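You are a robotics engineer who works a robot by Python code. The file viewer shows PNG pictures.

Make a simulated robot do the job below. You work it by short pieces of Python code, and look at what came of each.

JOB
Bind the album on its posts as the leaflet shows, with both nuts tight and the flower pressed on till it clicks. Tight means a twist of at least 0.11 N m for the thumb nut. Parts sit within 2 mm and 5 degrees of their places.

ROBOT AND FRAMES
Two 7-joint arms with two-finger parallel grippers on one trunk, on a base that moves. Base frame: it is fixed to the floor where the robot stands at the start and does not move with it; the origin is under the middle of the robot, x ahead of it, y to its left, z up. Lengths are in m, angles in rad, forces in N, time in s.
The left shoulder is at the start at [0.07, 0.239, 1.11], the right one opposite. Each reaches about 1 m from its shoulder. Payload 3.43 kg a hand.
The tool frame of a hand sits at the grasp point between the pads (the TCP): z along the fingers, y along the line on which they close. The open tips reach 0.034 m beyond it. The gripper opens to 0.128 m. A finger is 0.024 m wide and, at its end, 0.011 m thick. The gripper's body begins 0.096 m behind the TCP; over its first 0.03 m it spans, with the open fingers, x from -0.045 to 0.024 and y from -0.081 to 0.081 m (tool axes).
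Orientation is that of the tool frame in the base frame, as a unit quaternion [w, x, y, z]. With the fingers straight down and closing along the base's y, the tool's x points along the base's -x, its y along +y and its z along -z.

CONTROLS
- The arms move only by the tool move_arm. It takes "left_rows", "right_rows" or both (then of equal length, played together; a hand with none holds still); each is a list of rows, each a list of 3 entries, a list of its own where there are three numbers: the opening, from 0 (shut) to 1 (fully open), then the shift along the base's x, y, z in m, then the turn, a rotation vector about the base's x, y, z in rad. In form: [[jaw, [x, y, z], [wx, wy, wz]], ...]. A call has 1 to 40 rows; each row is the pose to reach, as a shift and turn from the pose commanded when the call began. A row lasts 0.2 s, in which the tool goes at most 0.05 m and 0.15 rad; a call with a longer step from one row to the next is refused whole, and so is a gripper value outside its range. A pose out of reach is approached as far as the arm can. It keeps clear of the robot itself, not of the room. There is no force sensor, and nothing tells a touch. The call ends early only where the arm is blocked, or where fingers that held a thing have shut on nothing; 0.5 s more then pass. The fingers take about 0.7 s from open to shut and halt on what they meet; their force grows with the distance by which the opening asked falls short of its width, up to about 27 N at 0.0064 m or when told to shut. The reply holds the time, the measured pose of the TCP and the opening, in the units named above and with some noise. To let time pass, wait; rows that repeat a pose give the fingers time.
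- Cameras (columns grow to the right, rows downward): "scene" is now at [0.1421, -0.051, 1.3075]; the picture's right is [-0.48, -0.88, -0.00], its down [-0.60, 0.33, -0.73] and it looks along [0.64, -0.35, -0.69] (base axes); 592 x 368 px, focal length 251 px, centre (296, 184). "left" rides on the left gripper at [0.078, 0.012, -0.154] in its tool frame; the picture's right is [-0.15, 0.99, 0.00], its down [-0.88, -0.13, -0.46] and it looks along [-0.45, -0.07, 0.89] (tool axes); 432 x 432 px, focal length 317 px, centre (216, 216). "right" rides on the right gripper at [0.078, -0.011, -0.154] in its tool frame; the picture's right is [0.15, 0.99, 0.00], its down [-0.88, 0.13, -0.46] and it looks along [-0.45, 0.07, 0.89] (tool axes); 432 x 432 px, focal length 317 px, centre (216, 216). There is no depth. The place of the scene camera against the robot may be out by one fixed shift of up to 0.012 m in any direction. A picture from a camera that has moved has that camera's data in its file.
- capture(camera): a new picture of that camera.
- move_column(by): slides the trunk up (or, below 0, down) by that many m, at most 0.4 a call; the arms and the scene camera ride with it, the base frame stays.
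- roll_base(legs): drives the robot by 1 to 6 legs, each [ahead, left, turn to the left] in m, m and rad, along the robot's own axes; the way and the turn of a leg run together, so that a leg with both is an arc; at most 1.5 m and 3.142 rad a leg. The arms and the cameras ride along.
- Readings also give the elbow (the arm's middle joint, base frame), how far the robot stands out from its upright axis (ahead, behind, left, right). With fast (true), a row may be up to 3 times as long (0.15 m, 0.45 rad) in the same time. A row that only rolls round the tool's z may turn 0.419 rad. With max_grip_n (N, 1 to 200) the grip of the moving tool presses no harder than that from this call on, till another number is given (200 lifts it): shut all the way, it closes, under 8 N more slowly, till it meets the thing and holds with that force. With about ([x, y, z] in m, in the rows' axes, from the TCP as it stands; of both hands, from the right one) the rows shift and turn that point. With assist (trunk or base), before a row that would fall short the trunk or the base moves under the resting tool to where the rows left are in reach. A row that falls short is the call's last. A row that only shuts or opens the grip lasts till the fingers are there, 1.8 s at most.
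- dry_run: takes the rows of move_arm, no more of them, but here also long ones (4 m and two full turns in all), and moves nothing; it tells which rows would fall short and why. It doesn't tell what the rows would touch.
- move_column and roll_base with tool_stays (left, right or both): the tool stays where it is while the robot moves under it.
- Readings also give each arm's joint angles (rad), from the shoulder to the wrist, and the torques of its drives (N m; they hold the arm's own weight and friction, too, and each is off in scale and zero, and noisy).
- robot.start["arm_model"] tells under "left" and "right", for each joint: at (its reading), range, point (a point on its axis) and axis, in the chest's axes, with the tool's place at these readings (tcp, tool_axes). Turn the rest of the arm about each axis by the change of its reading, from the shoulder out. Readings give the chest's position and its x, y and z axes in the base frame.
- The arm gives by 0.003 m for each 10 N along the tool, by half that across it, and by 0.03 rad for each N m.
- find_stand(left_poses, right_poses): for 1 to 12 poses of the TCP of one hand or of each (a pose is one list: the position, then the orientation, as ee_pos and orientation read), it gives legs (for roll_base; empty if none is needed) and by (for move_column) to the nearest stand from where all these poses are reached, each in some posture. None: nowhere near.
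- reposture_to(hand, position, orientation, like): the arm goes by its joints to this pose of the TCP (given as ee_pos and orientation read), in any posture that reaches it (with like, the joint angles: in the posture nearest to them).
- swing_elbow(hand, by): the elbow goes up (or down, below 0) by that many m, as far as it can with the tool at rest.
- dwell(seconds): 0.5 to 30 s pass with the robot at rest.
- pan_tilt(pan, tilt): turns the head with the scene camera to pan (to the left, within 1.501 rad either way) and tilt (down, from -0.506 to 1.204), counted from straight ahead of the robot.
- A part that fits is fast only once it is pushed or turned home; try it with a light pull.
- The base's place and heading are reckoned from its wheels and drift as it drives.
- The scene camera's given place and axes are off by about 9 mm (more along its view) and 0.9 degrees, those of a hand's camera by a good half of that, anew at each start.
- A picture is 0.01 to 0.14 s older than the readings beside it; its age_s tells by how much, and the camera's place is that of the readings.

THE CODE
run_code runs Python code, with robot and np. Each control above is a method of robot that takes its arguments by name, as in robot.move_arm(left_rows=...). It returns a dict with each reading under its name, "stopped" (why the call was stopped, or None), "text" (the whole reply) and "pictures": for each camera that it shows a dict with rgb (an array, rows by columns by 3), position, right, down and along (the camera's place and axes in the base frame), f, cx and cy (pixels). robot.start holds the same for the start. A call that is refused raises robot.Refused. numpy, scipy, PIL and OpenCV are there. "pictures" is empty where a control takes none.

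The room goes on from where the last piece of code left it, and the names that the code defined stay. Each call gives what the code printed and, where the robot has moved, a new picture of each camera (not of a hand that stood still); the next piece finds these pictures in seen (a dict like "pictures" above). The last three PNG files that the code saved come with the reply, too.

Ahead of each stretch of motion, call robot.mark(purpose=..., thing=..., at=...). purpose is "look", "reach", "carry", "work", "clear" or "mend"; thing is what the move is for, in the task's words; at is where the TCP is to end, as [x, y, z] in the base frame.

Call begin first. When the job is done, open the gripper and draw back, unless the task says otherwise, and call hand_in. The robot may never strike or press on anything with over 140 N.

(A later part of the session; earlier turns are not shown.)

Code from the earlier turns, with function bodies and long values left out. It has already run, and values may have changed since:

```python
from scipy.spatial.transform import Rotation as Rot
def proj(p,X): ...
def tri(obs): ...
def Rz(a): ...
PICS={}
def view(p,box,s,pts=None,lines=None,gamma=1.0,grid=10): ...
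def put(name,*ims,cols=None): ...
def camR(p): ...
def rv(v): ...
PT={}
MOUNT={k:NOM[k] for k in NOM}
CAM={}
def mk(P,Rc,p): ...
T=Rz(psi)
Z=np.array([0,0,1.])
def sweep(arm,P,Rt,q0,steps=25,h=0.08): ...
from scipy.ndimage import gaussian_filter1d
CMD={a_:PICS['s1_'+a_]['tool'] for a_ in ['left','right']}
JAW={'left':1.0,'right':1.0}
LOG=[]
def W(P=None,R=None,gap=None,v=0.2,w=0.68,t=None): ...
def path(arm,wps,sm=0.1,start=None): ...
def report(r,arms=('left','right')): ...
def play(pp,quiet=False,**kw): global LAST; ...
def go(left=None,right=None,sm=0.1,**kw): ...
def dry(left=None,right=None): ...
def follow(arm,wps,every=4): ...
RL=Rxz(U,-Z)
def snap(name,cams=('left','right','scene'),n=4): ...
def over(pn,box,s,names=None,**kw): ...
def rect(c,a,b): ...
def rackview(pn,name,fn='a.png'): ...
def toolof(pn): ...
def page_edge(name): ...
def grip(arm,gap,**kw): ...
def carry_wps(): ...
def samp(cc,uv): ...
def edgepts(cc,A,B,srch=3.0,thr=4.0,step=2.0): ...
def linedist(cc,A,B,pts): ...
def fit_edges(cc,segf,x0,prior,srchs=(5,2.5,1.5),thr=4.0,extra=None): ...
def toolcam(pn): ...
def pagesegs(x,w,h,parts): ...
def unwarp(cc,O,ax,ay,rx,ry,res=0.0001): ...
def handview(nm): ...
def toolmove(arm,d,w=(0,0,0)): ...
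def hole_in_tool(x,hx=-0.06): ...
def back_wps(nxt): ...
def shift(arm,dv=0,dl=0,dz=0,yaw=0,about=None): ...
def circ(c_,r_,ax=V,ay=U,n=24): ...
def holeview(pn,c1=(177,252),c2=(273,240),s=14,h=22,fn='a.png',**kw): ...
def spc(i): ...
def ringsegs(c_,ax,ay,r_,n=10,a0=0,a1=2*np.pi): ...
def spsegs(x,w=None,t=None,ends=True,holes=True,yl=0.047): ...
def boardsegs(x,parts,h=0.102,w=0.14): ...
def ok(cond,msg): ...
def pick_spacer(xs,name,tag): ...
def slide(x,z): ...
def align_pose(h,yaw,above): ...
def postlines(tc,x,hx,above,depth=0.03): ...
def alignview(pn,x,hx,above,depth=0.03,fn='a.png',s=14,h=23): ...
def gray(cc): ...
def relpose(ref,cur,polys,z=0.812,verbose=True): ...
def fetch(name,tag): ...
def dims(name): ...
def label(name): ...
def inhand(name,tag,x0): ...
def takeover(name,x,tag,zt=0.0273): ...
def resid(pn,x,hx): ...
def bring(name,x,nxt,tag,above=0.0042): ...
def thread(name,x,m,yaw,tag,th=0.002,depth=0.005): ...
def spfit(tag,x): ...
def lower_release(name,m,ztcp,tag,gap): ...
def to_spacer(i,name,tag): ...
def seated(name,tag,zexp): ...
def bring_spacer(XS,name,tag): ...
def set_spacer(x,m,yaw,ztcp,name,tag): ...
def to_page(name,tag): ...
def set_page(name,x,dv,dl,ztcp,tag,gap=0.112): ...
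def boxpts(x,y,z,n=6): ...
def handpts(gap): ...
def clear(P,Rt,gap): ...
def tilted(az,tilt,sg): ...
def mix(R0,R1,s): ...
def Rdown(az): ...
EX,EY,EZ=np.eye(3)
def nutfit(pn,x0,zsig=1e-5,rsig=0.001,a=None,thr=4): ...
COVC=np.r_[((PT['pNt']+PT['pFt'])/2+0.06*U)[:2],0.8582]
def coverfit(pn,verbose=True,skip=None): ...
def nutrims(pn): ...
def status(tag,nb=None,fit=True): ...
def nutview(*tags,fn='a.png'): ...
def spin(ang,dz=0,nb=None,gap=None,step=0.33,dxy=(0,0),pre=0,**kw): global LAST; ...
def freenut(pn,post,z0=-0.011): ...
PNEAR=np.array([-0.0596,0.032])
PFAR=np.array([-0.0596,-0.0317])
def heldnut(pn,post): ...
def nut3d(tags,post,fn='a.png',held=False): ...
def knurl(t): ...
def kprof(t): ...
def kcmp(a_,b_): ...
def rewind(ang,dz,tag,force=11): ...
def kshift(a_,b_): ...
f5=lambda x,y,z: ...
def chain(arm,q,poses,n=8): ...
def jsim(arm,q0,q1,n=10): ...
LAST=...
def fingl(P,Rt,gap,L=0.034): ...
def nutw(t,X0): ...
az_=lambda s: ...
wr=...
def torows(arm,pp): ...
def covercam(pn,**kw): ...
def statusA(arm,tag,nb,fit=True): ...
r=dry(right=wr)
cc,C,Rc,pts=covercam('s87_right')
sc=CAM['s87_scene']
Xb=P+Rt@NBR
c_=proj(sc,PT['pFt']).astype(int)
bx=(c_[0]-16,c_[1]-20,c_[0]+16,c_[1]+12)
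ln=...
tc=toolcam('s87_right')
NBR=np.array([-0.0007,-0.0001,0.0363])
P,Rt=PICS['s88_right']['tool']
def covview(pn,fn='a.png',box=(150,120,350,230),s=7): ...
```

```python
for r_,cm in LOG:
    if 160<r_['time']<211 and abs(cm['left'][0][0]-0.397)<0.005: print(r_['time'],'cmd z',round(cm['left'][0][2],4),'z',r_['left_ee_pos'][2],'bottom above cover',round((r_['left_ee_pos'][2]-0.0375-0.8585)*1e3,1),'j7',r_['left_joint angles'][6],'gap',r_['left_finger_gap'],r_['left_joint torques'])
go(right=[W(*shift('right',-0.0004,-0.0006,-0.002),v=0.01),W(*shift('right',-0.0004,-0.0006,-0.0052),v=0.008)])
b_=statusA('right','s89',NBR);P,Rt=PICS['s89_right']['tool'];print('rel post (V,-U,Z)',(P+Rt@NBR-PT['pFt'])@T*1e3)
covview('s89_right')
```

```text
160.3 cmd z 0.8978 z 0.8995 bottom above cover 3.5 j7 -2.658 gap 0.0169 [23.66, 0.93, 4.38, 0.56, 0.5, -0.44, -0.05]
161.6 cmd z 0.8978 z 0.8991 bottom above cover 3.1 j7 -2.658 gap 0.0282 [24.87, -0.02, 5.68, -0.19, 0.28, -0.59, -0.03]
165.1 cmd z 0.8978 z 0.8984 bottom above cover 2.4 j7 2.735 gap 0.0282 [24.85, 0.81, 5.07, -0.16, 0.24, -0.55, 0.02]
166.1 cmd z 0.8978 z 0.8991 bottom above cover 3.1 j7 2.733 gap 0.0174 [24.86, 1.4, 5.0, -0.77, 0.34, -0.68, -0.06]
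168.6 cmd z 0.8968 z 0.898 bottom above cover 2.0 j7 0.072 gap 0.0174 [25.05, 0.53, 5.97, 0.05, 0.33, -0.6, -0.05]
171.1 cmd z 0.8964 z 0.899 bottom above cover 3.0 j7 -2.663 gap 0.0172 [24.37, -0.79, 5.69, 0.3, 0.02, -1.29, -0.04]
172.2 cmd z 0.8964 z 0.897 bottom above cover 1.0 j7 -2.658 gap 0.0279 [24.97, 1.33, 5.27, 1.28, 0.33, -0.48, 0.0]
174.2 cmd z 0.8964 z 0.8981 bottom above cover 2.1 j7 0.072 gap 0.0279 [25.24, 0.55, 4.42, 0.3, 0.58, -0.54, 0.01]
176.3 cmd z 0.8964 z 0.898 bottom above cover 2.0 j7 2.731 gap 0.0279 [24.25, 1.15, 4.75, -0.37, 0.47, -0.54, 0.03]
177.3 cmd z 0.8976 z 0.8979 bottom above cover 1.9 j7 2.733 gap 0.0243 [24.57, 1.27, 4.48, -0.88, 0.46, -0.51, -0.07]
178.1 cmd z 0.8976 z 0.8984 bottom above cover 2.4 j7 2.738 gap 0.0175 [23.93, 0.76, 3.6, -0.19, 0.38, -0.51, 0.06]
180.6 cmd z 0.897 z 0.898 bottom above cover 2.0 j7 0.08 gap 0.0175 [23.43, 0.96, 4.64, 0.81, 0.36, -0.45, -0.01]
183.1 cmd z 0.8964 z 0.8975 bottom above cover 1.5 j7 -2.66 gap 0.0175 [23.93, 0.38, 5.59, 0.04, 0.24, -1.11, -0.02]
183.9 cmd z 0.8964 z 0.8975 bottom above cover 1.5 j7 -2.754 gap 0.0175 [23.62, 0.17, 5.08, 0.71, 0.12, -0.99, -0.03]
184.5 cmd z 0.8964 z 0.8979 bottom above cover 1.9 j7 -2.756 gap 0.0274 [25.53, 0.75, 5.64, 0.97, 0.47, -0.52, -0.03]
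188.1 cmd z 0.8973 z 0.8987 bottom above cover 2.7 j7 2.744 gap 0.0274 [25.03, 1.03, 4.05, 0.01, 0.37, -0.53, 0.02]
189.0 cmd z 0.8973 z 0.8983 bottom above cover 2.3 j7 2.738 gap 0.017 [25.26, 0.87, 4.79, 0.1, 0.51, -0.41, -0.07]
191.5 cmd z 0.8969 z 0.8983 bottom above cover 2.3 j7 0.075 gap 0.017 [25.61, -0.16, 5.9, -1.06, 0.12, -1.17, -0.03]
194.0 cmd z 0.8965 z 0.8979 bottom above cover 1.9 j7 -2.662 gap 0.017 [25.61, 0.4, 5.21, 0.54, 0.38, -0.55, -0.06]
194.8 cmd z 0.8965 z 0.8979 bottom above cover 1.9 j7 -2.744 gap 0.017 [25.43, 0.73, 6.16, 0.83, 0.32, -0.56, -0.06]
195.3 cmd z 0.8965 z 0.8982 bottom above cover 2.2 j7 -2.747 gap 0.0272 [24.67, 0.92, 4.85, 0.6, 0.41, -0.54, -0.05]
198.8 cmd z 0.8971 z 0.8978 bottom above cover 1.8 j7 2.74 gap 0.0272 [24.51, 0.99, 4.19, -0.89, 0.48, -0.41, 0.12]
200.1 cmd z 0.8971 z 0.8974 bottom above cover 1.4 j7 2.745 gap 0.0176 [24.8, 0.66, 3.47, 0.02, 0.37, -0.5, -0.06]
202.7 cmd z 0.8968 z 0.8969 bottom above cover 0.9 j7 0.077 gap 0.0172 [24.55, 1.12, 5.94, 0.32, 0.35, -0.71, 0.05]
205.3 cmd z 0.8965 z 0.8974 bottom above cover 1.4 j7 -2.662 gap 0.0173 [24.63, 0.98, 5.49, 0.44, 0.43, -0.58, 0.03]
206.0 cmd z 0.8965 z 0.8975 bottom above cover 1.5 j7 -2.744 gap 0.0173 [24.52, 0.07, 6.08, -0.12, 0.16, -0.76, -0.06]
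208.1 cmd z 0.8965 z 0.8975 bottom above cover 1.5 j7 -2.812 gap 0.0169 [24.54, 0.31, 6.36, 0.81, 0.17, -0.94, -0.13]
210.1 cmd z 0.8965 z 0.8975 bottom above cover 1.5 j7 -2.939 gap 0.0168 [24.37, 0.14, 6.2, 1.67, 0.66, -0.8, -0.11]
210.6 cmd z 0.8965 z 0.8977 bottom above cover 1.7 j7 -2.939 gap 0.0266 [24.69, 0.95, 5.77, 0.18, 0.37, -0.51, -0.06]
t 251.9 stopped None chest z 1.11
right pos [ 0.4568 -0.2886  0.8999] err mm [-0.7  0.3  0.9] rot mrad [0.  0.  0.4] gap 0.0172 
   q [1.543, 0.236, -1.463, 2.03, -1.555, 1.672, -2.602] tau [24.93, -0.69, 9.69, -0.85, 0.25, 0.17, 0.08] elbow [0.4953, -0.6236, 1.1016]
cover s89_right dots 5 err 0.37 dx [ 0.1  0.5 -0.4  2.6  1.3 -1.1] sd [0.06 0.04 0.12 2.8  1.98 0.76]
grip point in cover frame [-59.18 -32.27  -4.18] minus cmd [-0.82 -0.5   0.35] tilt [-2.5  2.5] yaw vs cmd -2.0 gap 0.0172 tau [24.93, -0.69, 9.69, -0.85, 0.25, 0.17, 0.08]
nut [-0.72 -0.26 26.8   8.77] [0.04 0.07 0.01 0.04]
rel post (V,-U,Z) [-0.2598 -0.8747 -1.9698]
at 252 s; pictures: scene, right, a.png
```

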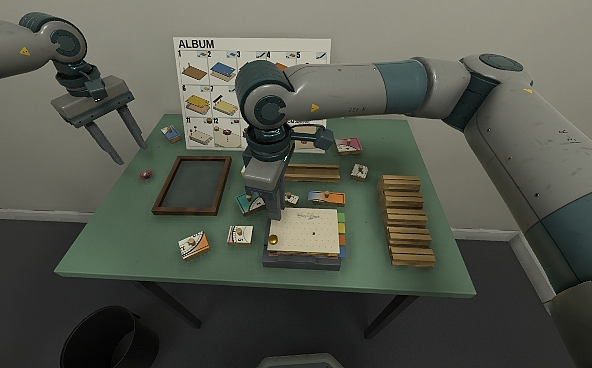

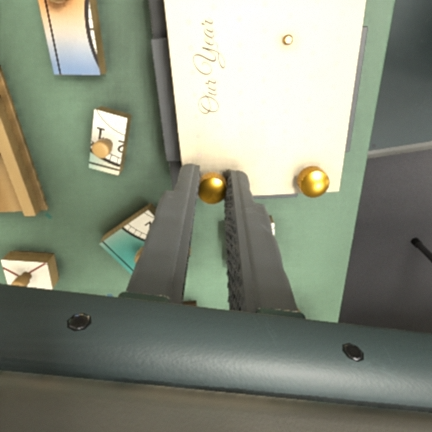

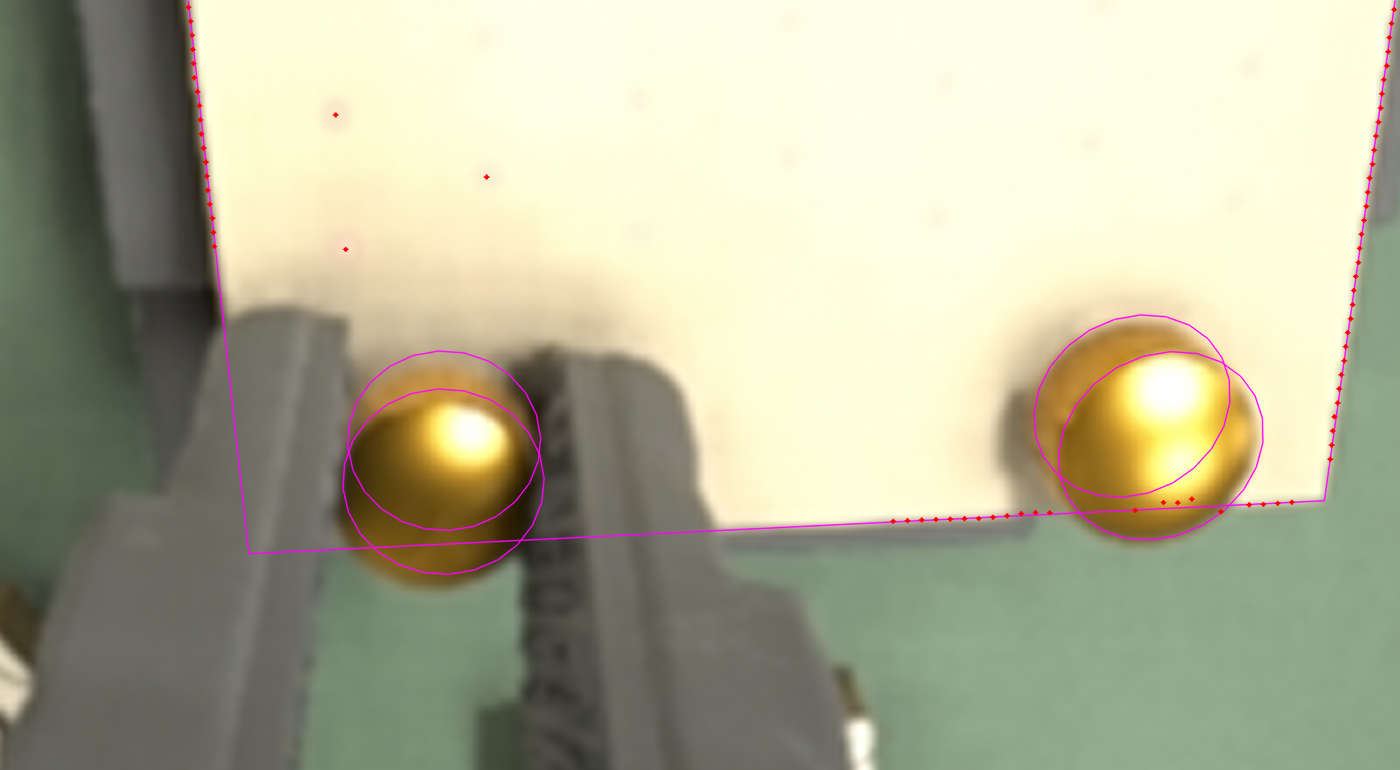

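```python
def spinrows(arm,ang,dz,nb,gap=None,step=0.33,dxy=(0,0),pre=0):
    P,Rt=CMD[arm];c_=P+Rt@nb;n=int(np.ceil(abs(ang)/step))+1
    w=np.ones(n);w[0]=w[-1]=0.5;s=np.cumsum(w)/w.sum();j=JAW[arm] if gap is None else gap/0.128
    return [(c_+np.r_[dxy,dz]*si+pre*min(1,si*5)*Z-Rz(-ang*si)@Rt@nb,Rz(-ang*si)@Rt,j) for si in s]
def spinA(arm,ang,dz,nb,gap=None,step=0.33,dxy=(0,0),pre=0,check=False,**kw):
    pp=spinrows(arm,ang,dz,nb,gap,step,dxy,pre)
    if check:
        r=robot.dry_run(**{arm+'_rows':torows(arm,pp)});print(r['text']);ok('every row' in r['text'],'dry')
    r=play({arm:pp},quiet=True,**kw);print('t',r['time'],'q',r[arm+'_joint angles'],'tau7',r[arm+'_joint torques'][6],'elbow',r[arm+'_elbow'],'cmdz',round(CMD[arm][0][2],4));return r
def relpost(tag,nb): P,Rt=PICS[tag+'_right']['tool'];print('rel post (V,-U,Z)',np.round((P+Rt@nb-PT['pFt'])@T*1e3,2))
r=robot.dry_run(right_rows=torows('right',spinrows('right',5.33,-0.001,NBR)));print(r['text']);ok('every row' in r['text'],'dry')
robot.mark(purpose='work',thing='second thumb nut',at=list(map(float,CMD['right'][0]-0.003*Z)))
spinA('right',5.33,-0.0009,NBR,pre=-0.0008,step=0.3,dxy=(T@np.array([-0.0002,0.0004,0]))[:2])
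b_=statusA('right','s90',NBR);relpost('s90',NBR);snap('s90',('scene',));sc=CAM['s90_scene']
covview('s90_right',box=(100,100,330,300),s=5)
put('b.png',view(sc,(250,190,310,256),14))
```

```text
every row is in reach
t 256.3 q [1.581, 0.239, -1.508, 2.028, -1.541, 1.621, 2.728] tau7 0.09 elbow [0.4958, -0.6233, 1.1164] cmdz 0.8973
cover s90_right dots 1 err 0.71 dx [ 0.3 -0.3 -0.7  0.2 -0.1 -1.4] sd [0.06 0.21 0.28 2.24 1.98 1.38]
grip point in cover frame [-59.06 -32.46  -2.58] minus cmd [-0.3  -0.88  0.24] tilt [-2.6 -2.6] yaw vs cmd -4.4 gap 0.0172 tau [23.59, -1.27, 9.53, -0.01, 0.67, 0.11, 0.09]
nut [-0.9  -0.25 26.8   8.74] [0.05 0.07 0.01 0.04]
rel post (V,-U,Z) [ 0.84 -1.06 -3.22]
at 256 s; pictures: scene, right, a.png, b.png
```

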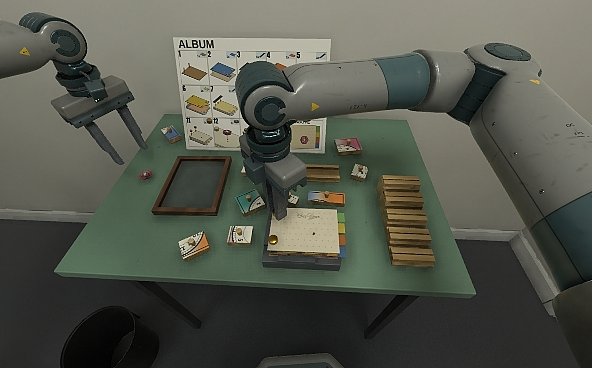

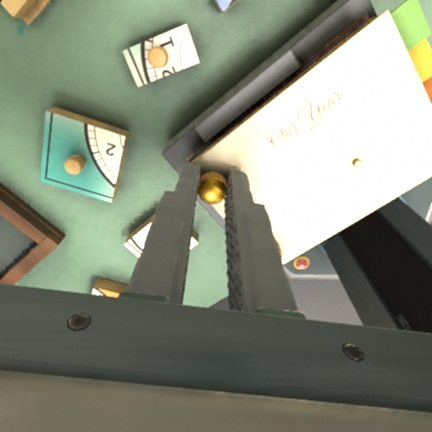

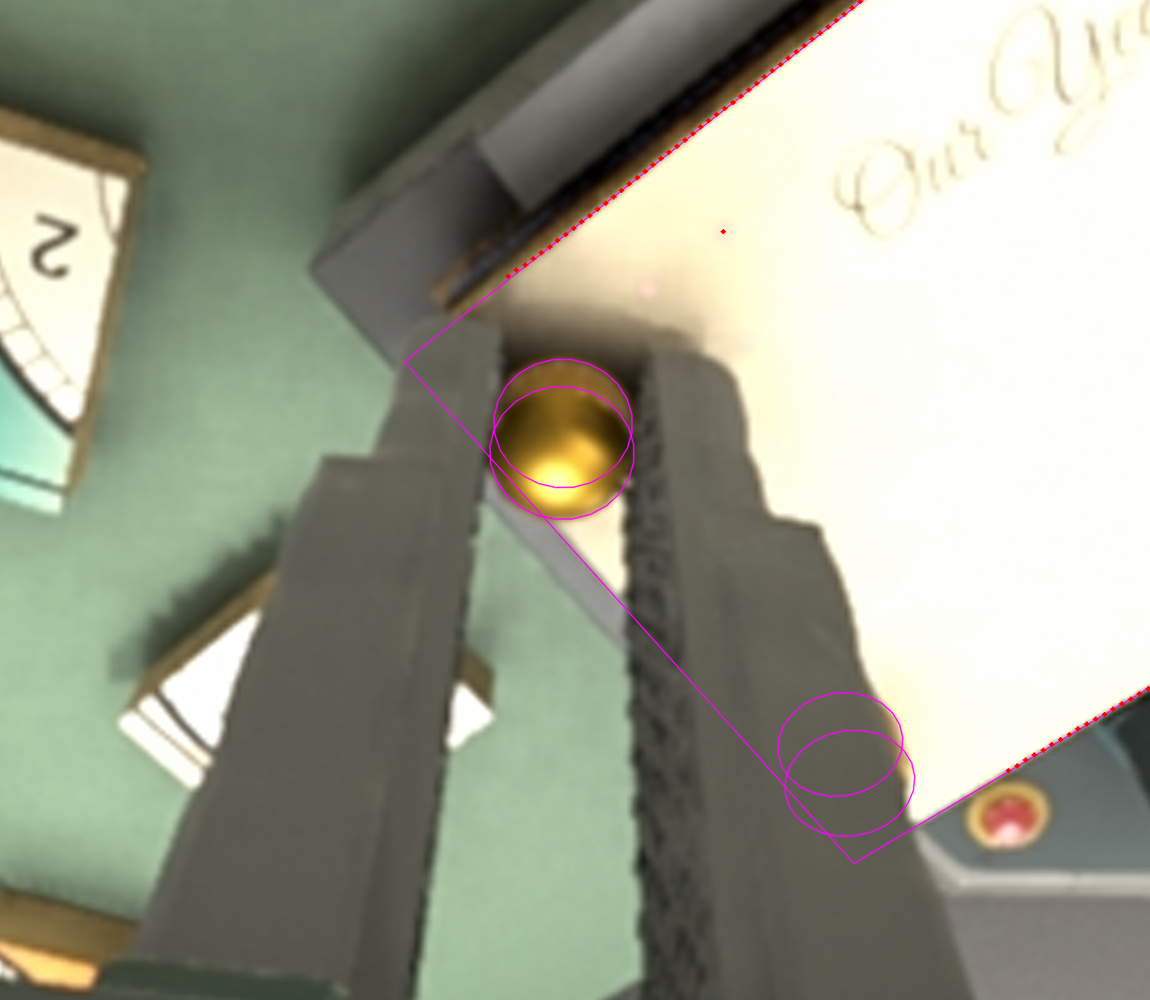

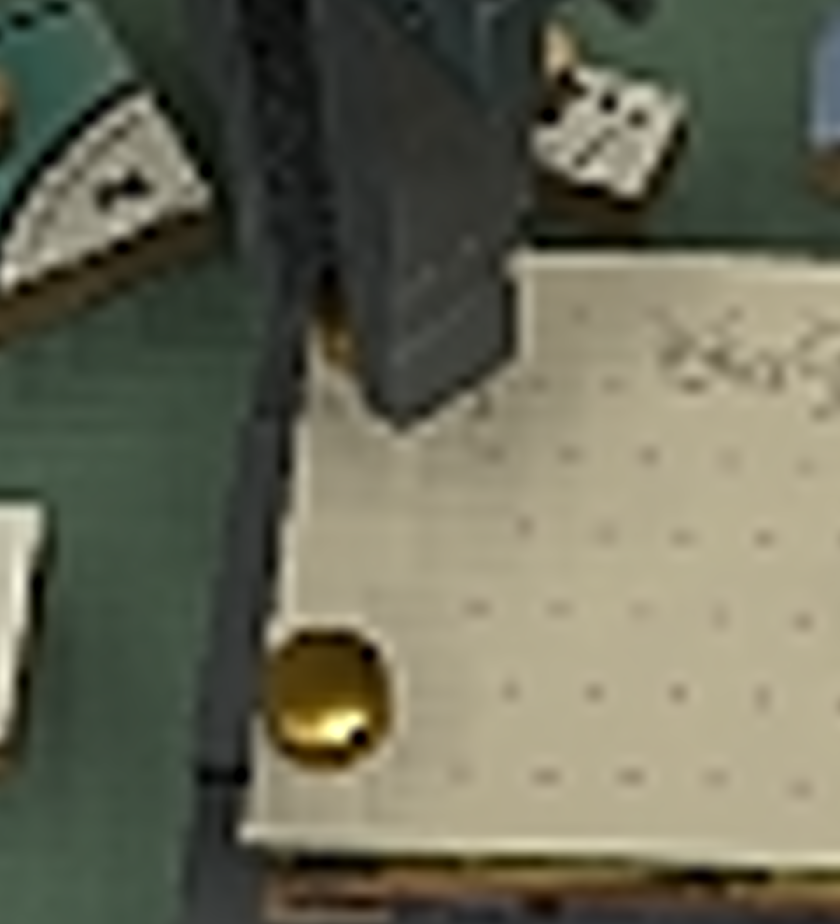

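```python
grip('right',0.027,quiet=True)
snap('s91',('right',));xa,_=nutfit('s91_right',[-0.0007,0,0.0268,0.0089])
Re=Rz(5.45)@CMD['right'][1]
spinA('right',-5.45,0.0012,NBR,step=0.4,dxy=(Re@NBR)[:2])
NBR=np.array([0,0,0.0375])
b_=statusA('right','s92',NBR,fit=False);relpost('s92',NBR);xb,_=nutfit('s92_right',[0,0,0.028,0.0089])
ca=covercam('s91_right')[0];cb=covercam('s92_right')[0]
print('rim in cover',tri([(ca,*proj(toolcam('s91_right'),xa[:3])),(cb,*proj(toolcam('s92_right'),xb[:3]))]))
def rimh(pn,post,a=None,z0=-0.012):
    cc=covercam(pn,verbose=False)[0];ax,ay=cc['right'].copy(),None
    Rc=coverfit(pn,False)[1];ax,ay=Rc.T@EX,Rc.T@EY
    sg=(lambda x:ringsegs(x[:3],ax,ay,x[3],24)) if a is None else (lambda x:ringsegs(x[:3],ax,ay,x[3],10,-a,a)+ringsegs(x[:3],ax,ay,x[3],10,np.pi-a,np.pi+a))
    x,sdv,info,E=fit_edges(cc,sg,np.r_[post,z0,0.0089],[.00002,.002,.003,.001],srchs=(3,2,1.5));print(pn,'rim',np.round(x*1e3,2));return x
rimh('s92_right',PFAR);rimh('s92_right',PNEAR,z0=-0.0096)
covview('s92_right')
```

```text
nut [-0.5  -1.47 26.8   8.92] [0.05 0.04 0.01 0.03]
t 260.6 q [1.536, 0.23, -1.459, 2.023, -1.557, 1.677, -2.723] tau7 0.08 elbow [0.4976, -0.6219, 1.1022] cmdz 0.8985
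cover s92_right dots 4 err 0.42 dx [ 0.4  0.7 -0.6  2.1  2.8 -5.8] sd [0.08 0.03 0.14 2.91 2.01 0.84]
grip point in cover frame [-59.96 -31.88  -2.97] minus cmd [-1.2  -0.31 -0.15] tilt [-2.9  6.6] yaw vs cmd -6.4 gap 0.0273 tau [25.69, 0.6, 10.41, -0.84, -0.07, -0.01, 0.08]
rel post (V,-U,Z) [-1.1  -0.27 -3.12]
nut [ 0.43 -0.52 28.    8.81] [0.05 0.06 0.01 0.04]
cover s91_right dots 0 err None dx [ 0.1 -0.5 -0.6  0.6 -1.9 -4.6] sd [0.08 0.22 0.33 2.45 2.83 1.64]
cover s92_right dots 4 err 0.42 dx [ 0.4  0.7 -0.6  2.1  2.8 -5.8] sd [0.08 0.03 0.14 2.91 2.01 0.84]
rim in cover (array([-0.0589, -0.0325, -0.013 ]), [array([-0.2,  0.4]), array([-0.2, -0.4])])
s92_right rim [-59.6  -32.42 -12.15   8.82]
s92_right rim [-59.6   31.03 -10.67   8.77]
at 261 s; pictures: scene, right, a.png
```

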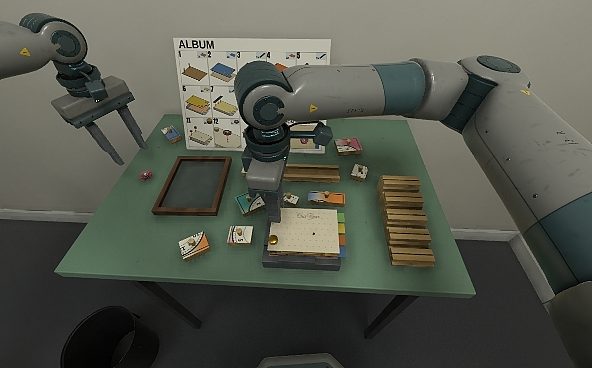

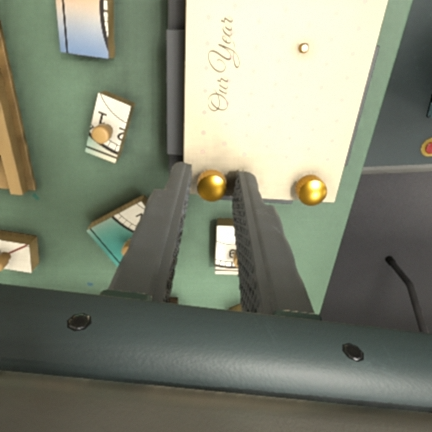

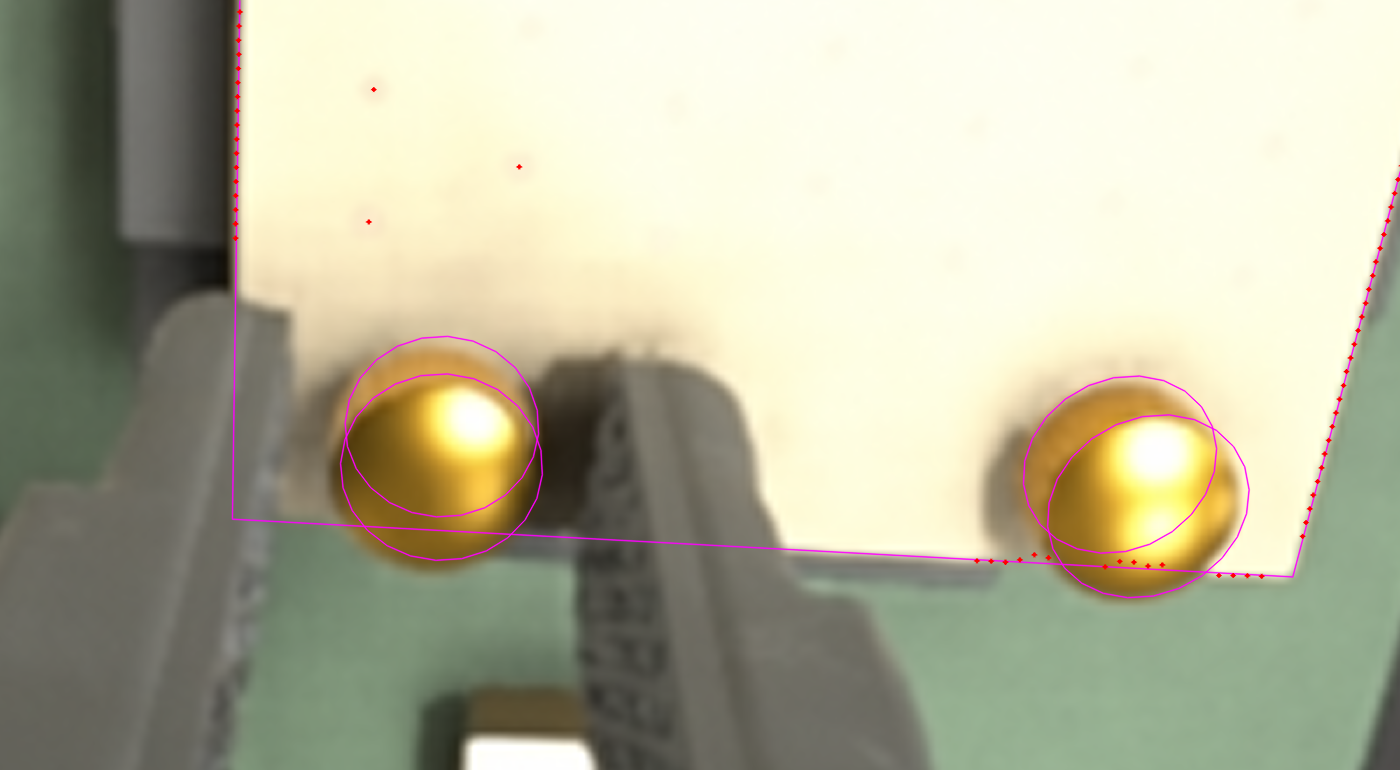

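```python
def tau(arm,n=12):
    out=[]
    for i in range(n):
        r=robot.capture(camera=arm)
        if arm+'_joint torques' not in r: print(r['text']);return
        out.append(r[arm+'_joint torques'])
    out=np.array(out);print('tau7',out[:,6],out.mean(0).round(3),r['time']);return out
def knurlA(pn):
    tc=toolcam(pn)
    x,sdv,info,E=fit_edges(tc,lambda x:ringsegs(x[:3],EX,EY,x[3],10,-1,1)+ringsegs(x[:3],EX,EY,x[3],10,np.pi-1,np.pi+1),[-0.0002,-0.0002,0.028,0.0089],[.003,.00002,1e-5,.001],srchs=(4,2,1.5))
    th=np.arange(-1.0,0.75,0.0025);zz=np.arange(0,0.01,0.0001)
    X=x[:3]+0.009*(np.cos(th)[None,:,None]*EX+np.sin(th)[None,:,None]*EY)+zz[::-1,None,None]*EZ
    im=samp(tc,proj(tc,X));g=np.log(im[20:70].sum(2)).mean(0);g=g-gaussian_filter1d(g,22)
    w=np.hanning(len(th));F=lambda n:(g*w*np.exp(-1j*n*th)).sum()/w.sum()
    print(pn,'x',np.round(x[0]*1e3,2),'knurl amp',np.round([abs(F(n))*1e3 for n in(24,28,32,36,40,44,48)],1),'phase (rad of nut)',round(np.angle(F(36))/36,3))
    return (np.clip(im/im.max(),0,1)**.9*255).astype(np.uint8),g
grip('right',0.0,max_grip_n=16,quiet=True)
snap('s93',('right',),n=8)
spinA('right',5.45,-0.0007,NBR,dxy=(0.0006,0.0001))
tau('right',4)
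snap('s94',('right',),n=8)
put('b.png',*[knurlA(t+'_right')[0] for t in('s86','s87','s88','s89','s90','s93','s94')],cols=1)
b_=statusA('right','s94b',NBR);relpost('s94b',NBR)
```

```text
t 265.9 q [1.595, 0.239, -1.511, 2.026, -1.525, 1.613, 2.728] tau7 0.05 elbow [0.4963, -0.624, 1.1168] cmdz 0.8978
taken
s86_right x -1.15 knurl amp [10.4 12.   7.6  2.6  1.   0.2  0.3] phase (rad of nut) 0.073
s87_right x -1.24 knurl amp [1.1 0.4 1.  1.7 0.3 0.2 0.1] phase (rad of nut) -0.021
s88_right x -1.24 knurl amp [2.  2.6 1.7 0.9 1.2 0.5 0.5] phase (rad of nut) 0.008
s89_right x -1.24 knurl amp [2.8 2.9 1.9 0.6 1.2 0.3 0.4] phase (rad of nut) 0.005
s90_right x 0.58 knurl amp [3.  3.7 1.6 0.5 0.5 0.  0.4] phase (rad of nut) 0.043
s93_right x 0.34 knurl amp [2.7 3.8 3.3 1.8 1.3 0.7 0.5] phase (rad of nut) 0.001
s94_right x 0.12 knurl amp [2.7 3.8 3.4 1.5 0.6 1.3 0.6] phase (rad of nut) -0.048
cover s94b_right dots 1 err 0.82 dx [-0.7 -0.9 -0.4 -0.3 -1.9 -2.2] sd [0.06 0.2  0.27 2.24 1.87 1.36]
grip point in cover frame [-59.3  -32.    -1.61] minus cmd [-0.36  0.16  0.52] tilt [-3.6 -0. ] yaw vs cmd -5.9 gap 0.017 tau [24.27, 2.19, 8.57, -1.12, 0.33, 0.82, 0.05]
nut [ 0.09 -0.07 28.    8.71] [0.04 0.06 0.01 0.03]
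rel post (V,-U,Z) [ 0.08  0.37 -4.45]
at 266 s; pictures: scene, right, b.png
```

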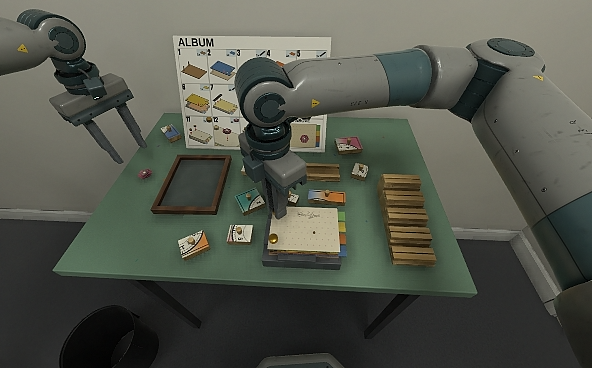

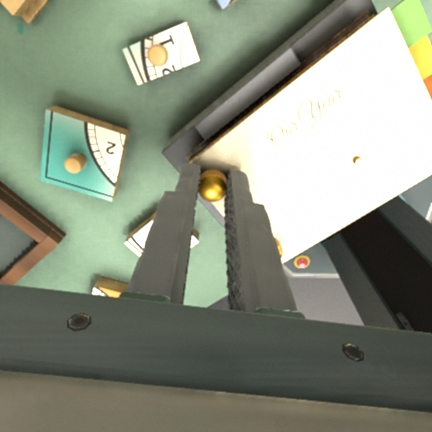

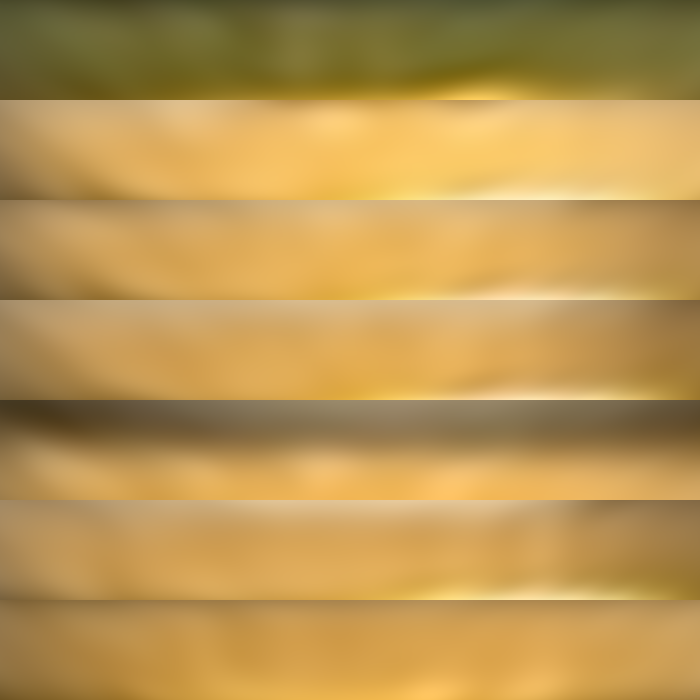

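```python
def rewindR(ang,dz,tag,force):
    grip('right',0.027,quiet=True)
    snap(tag+'a',('right',));nutfit(tag+'a_right',[0,0,0.028,0.0089])
    spinA('right',-ang,dz,NBR,step=0.4)
    snap(tag,('right',),n=8);x2,_=nutfit(tag+'_right',[0,0,0.028,0.0089])
    if ang>5: rimh(tag+'_right',PFAR,z0=-0.011);rimh(tag+'_right',PNEAR,z0=-0.0105)
    ok(abs(x2[0])<0.0018 and abs(x2[1]+0.0002)<0.0013,'nut off')
    grip('right',0.0,max_grip_n=force,quiet=True);print('tau7',LAST['right_joint torques'][6],'gap',LAST['right_finger_gap'])
    snap(tag+'g',('right',));nutfit(tag+'g_right',[0,0,0.028,0.0089],a=1.0)
rewindR(5.45,0.0004,'s95',200)
spinA('right',5.45,-0.0007,NBR)
b_=statusA('right','s96',NBR);relpost('s96',NBR)
covview('s95_right')
```

```text
nut [-1.24 -1.16 28.    8.86] [0.05 0.04 0.01 0.03]
t 270.1 q [1.545, 0.232, -1.464, 2.021, -1.552, 1.674, -2.728] tau7 0.01 elbow [0.4983, -0.6191, 1.1042] cmdz 0.8982
nut [ 0.    0.87 28.    8.85] [0.05 0.06 0.01 0.04]
s95_right rim [-59.6  -32.37 -11.29   8.84]
s95_right rim [-59.6   31.13 -10.54   8.77]
tau7 0.1 gap 0.0171
nut [-0.2  -0.17 28.    8.83] [0.05 0.07 0.01 0.04]
t 274.8 q [1.578, 0.239, -1.508, 2.026, -1.541, 1.623, 2.728] tau7 0.16 elbow [0.4933, -0.6263, 1.1134] cmdz 0.8975
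cover s96_right dots 1 err 0.36 dx [-0.5 -1.2  0.2 -0.1 -2.2 -0.9] sd [0.06 0.2  0.28 2.25 1.89 1.38]
grip point in cover frame [-59.23 -32.37  -0.76] minus cmd [-0.3  -0.21  1.07] tilt [-0.5 -2.5] yaw vs cmd -4.0 gap 0.0171 tau [25.25, 0.94, 9.36, -0.57, 0.2, 0.92, 0.16]
nut [-0.29 -0.08 28.    8.85] [0.04 0.06 0.01 0.03]
rel post (V,-U,Z) [ 0.88  0.33 -5.96]
at 275 s; pictures: scene, a.png
```

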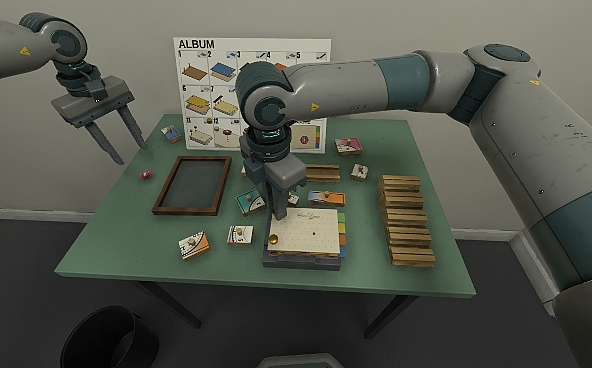

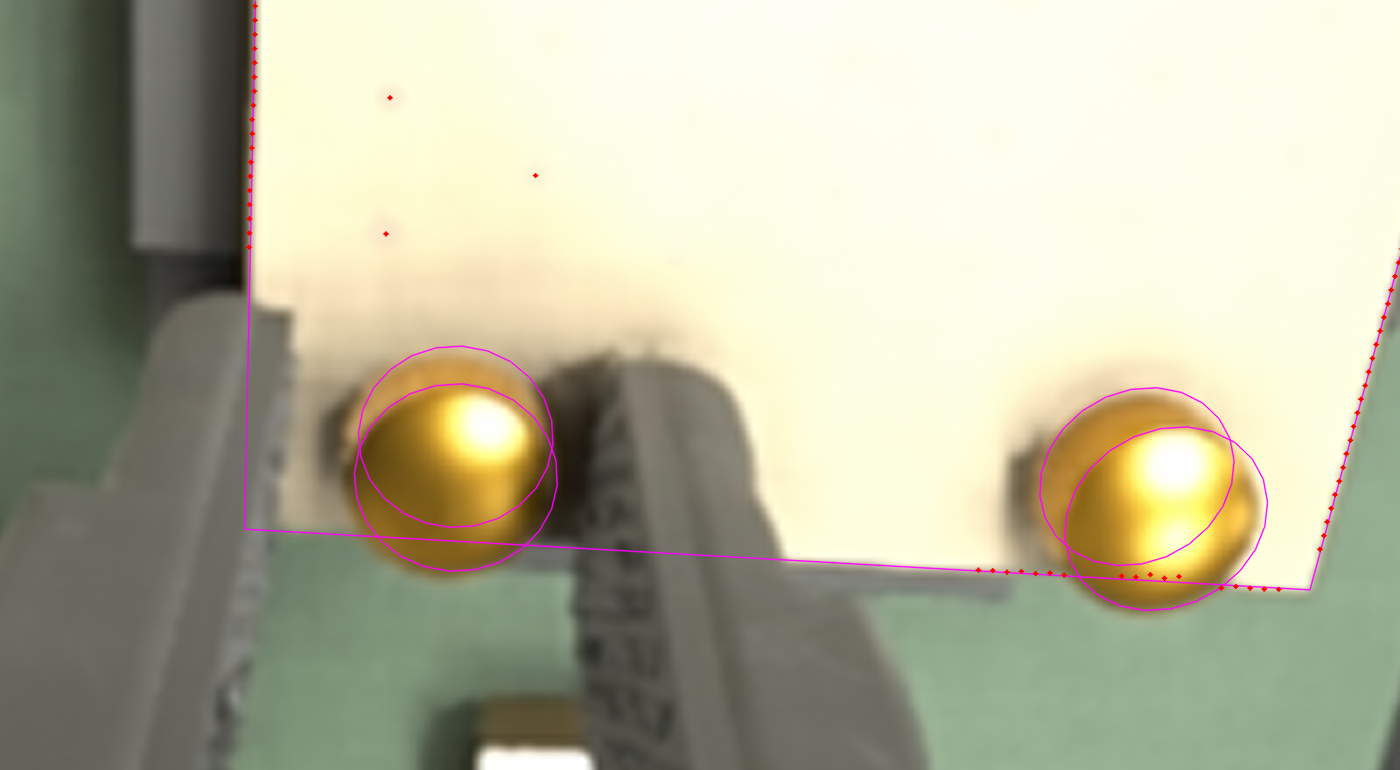

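```python
rewindR(5.45,0.0009,'s97',200)
spinA('right',5.45,-0.0006,NBR)
b_=statusA('right','s98',NBR);relpost('s98',NBR)
covview('s97_right')
```

```text
nut [-1.6  -1.31 28.    8.77] [0.05 0.04 0.01 0.03]
t 278.9 q [1.536, 0.23, -1.456, 2.019, -1.553, 1.682, -2.726] tau7 0.04 elbow [0.4935, -0.6209, 1.0989] cmdz 0.8984
nut [ 0.72  0.28 28.    8.8 ] [0.05 0.06 0.01 0.04]
s97_right rim [-59.6  -32.34 -10.76   8.84]
s97_right rim [-59.6   31.08 -10.55   8.81]
tau7 0.07 gap 0.0168
nut [ 0.56 -0.1  28.    8.74] [0.05 0.07 0.01 0.04]
t 283.6 q [1.576, 0.236, -1.51, 2.028, -1.545, 1.623, 2.731] tau7 0.09 elbow [0.4957, -0.6209, 1.1156] cmdz 0.8978
cover s98_right dots 1 err 0.71 dx [-0.4 -0.3 -1.2 -0.4 -1.2 -3.5] sd [0.06 0.2  0.28 2.26 1.92 1.41]
grip point in cover frame [-59.26 -32.    -0.69] minus cmd [-0.33  0.16  1.43] tilt [-0.4 -1.7] yaw vs cmd -6.1 gap 0.0165 tau [25.19, 1.72, 9.55, -1.43, 0.3, 0.77, 0.09]
nut [ 0.45 -0.09 28.    8.78] [0.05 0.06 0.01 0.04]
rel post (V,-U,Z) [-0.2  -0.23 -4.67]
at 284 s; pictures: scene, a.png
```

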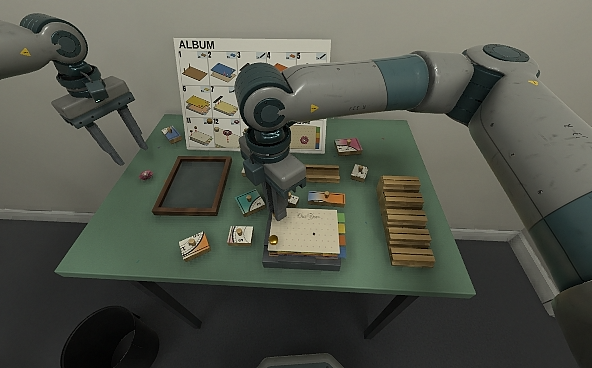

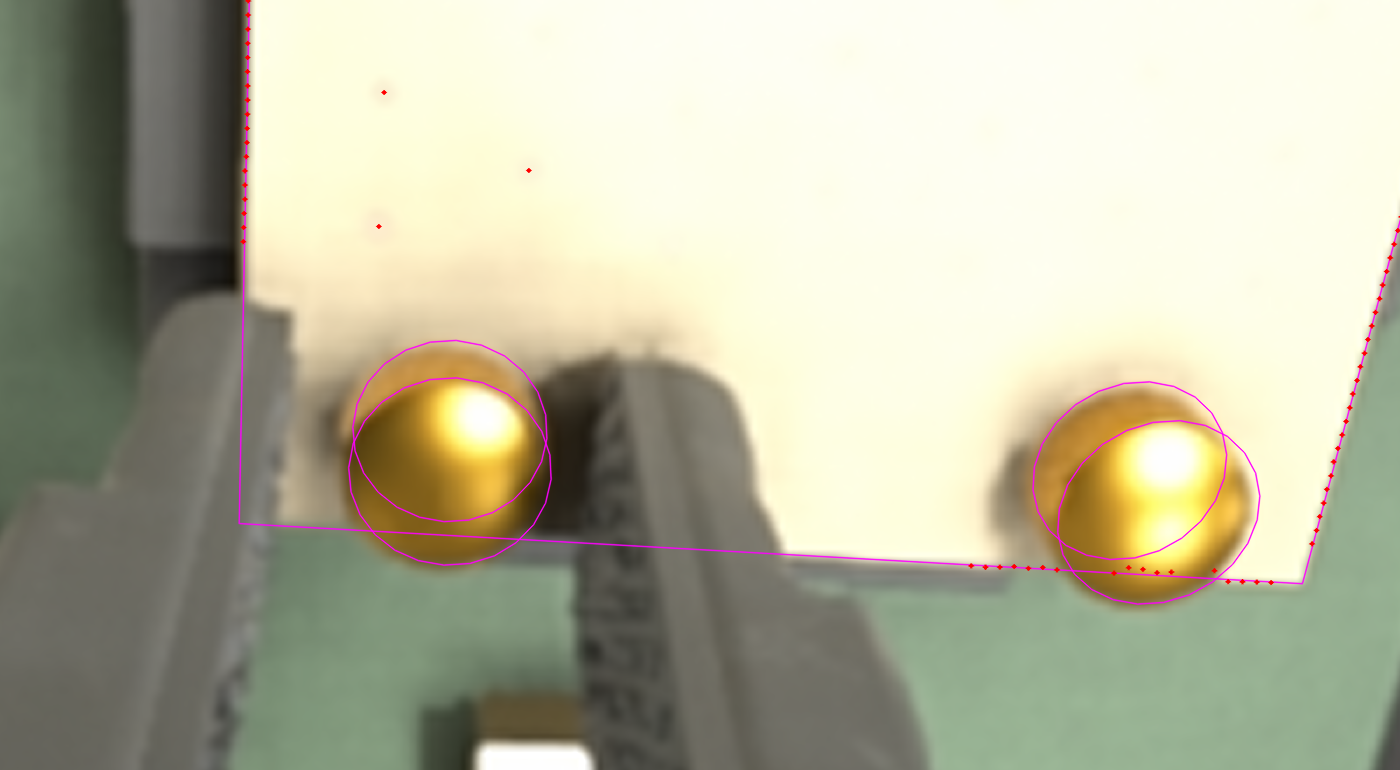

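```python
rewindR(5.45,0.0002,'s99',200)
spinA('right',3.7,-0.0003,NBR);report(LAST,('right',))
snap('s100',('right',));nutfit('s100_right',[0,0,0.028,0.0089],a=1.0)
covview('s99_right')
```

```text
nut [-0.37 -1.02 28.    8.78] [0.06 0.04 0.01 0.04]
t 287.9 q [1.527, 0.232, -1.456, 2.025, -1.564, 1.684, -2.726] tau7 0.04 elbow [0.4975, -0.6245, 1.0975] cmdz 0.898
nut [-0.39  0.07 28.    8.85] [0.05 0.07 0.01 0.04]
s99_right rim [-59.6  -32.31 -10.07   8.87]
s99_right rim [-59.6   31.06 -10.56   8.79]
tau7 0.08 gap 0.0168
nut [-0.51 -0.18 28.    8.82] [0.04 0.07 0.01 0.04]
t 291.6 q [1.574, 0.236, -1.491, 2.025, -1.538, 1.637, 0.976] tau7 0.16 elbow [0.4985, -0.6277, 1.1089] cmdz 0.8977
t 291.6 stopped None chest z 1.1075
right pos [ 0.4589 -0.2881  0.8983] err mm [ 0.7 -0.4  0.6] rot mrad [ 2.6 -1.   2.6] gap 0.0167 
   q [1.574, 0.236, -1.491, 2.025, -1.538, 1.637, 0.976] tau [26.34, 0.7, 9.99, -0.65, 0.38, 0.66, 0.16] elbow [0.4985, -0.6277, 1.1089]
nut [ 0.64 -0.2  28.    8.83] [0.05 0.07 0.01 0.04]
at 292 s; pictures: scene, right, a.png
```

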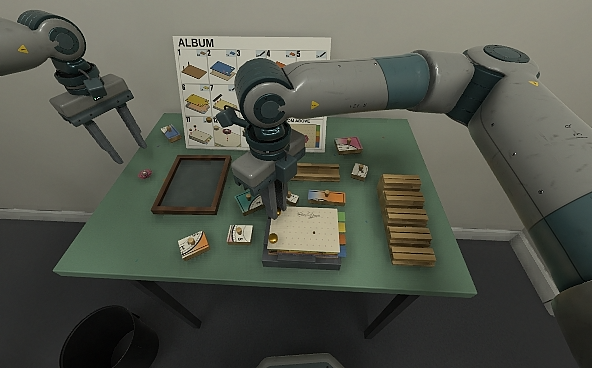

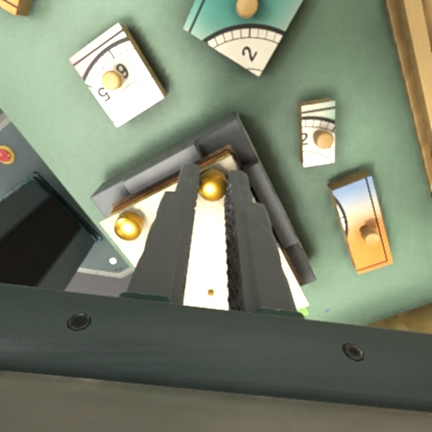

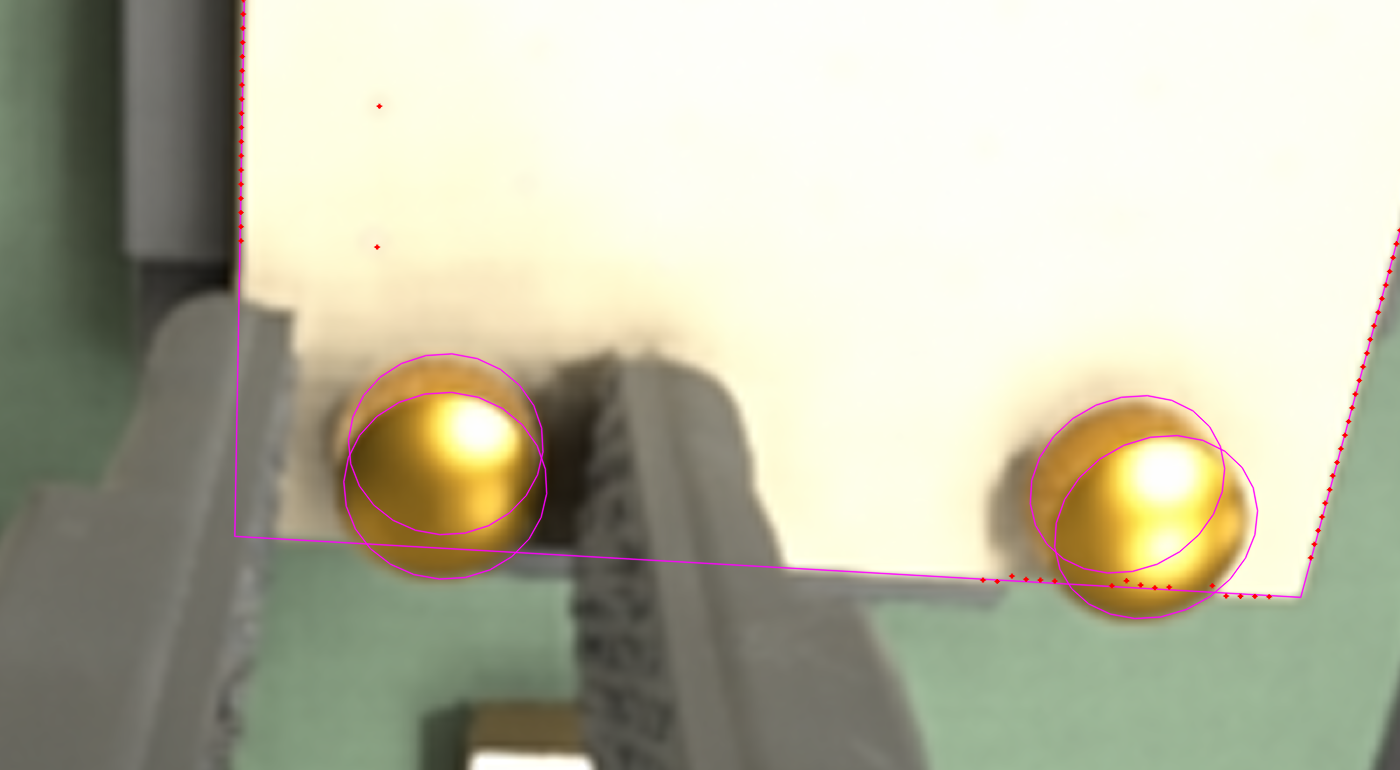

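```python
spinA('right',1.75,0,NBR,step=0.25)
b_=statusA('right','s101',NBR);relpost('s101',NBR)
def rimz(pn,post,a=None,z0=-0.011):
    cc,C,Rc,pts=covercam(pn,verbose=False);ax,ay=Rc.T@EX,Rc.T@EY;P0=np.r_[post,0]
    f=lambda x:P0+x[0]*ay+x[1]*EZ
    sg=(lambda x:ringsegs(f(x),ax,ay,x[2],24)) if a is None else (lambda x:ringsegs(f(x),ax,ay,x[2],10,-a,a)+ringsegs(f(x),ax,ay,x[2],10,np.pi-a,np.pi+a))
    x,sdv,info,E=fit_edges(cc,sg,[0,z0,0.0089],[.002,.003,.001],srchs=(3,2,1.5));print(pn,'rim',np.round(x*1e3,2));return x
for t in('s90','s94','s96','s98','s101'): rimz(t+'_right',[-0.0594,-0.0322],a=1.0)
for t in('s91','s95a','s97a','s99a'): rimz(t+'_right',[-0.0594,-0.0322])
```

```text
t 293.6 q [1.587, 0.236, -1.504, 2.025, -1.532, 1.627, 2.723] tau7 0.3 elbow [0.4973, -0.6239, 1.1151] cmdz 0.8977
cover s101_right dots 1 err 0.77 dx [-0.  -0.6 -1.1 -0.1 -2.9  7.5] sd [0.06 0.21 0.28 2.32 1.94 1.51]
grip point in cover frame [-59.26 -32.17  -0.88] minus cmd [-0.33 -0.01  1.15] tilt [ 0.8 -2. ] yaw vs cmd 6.8 gap 0.0171 tau [25.22, 0.49, 9.54, -1.24, 0.54, 0.47, 0.3]
nut [ 0.73 -0.22 28.    8.86] [0.05 0.06 0.01 0.04]
rel post (V,-U,Z) [ 1.05 -0.68 -4.46]
s90_right rim [ -0.05 -11.57   8.77]
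s94_right rim [  0.34 -10.78   8.71]
s96_right rim [ -0.08 -10.41   8.85]
s98_right rim [ 0.21 -9.22  8.83]
s101_right rim [ 0.01 -8.5   8.95]
s91_right rim [  0.22 -11.     8.91]
s95a_right rim [ -0.26 -11.13   8.84]
s97a_right rim [ 0.19 -9.42  8.79]
s99a_right rim [ 0.13 -8.76  8.85]
at 294 s; pictures: scene, right
```

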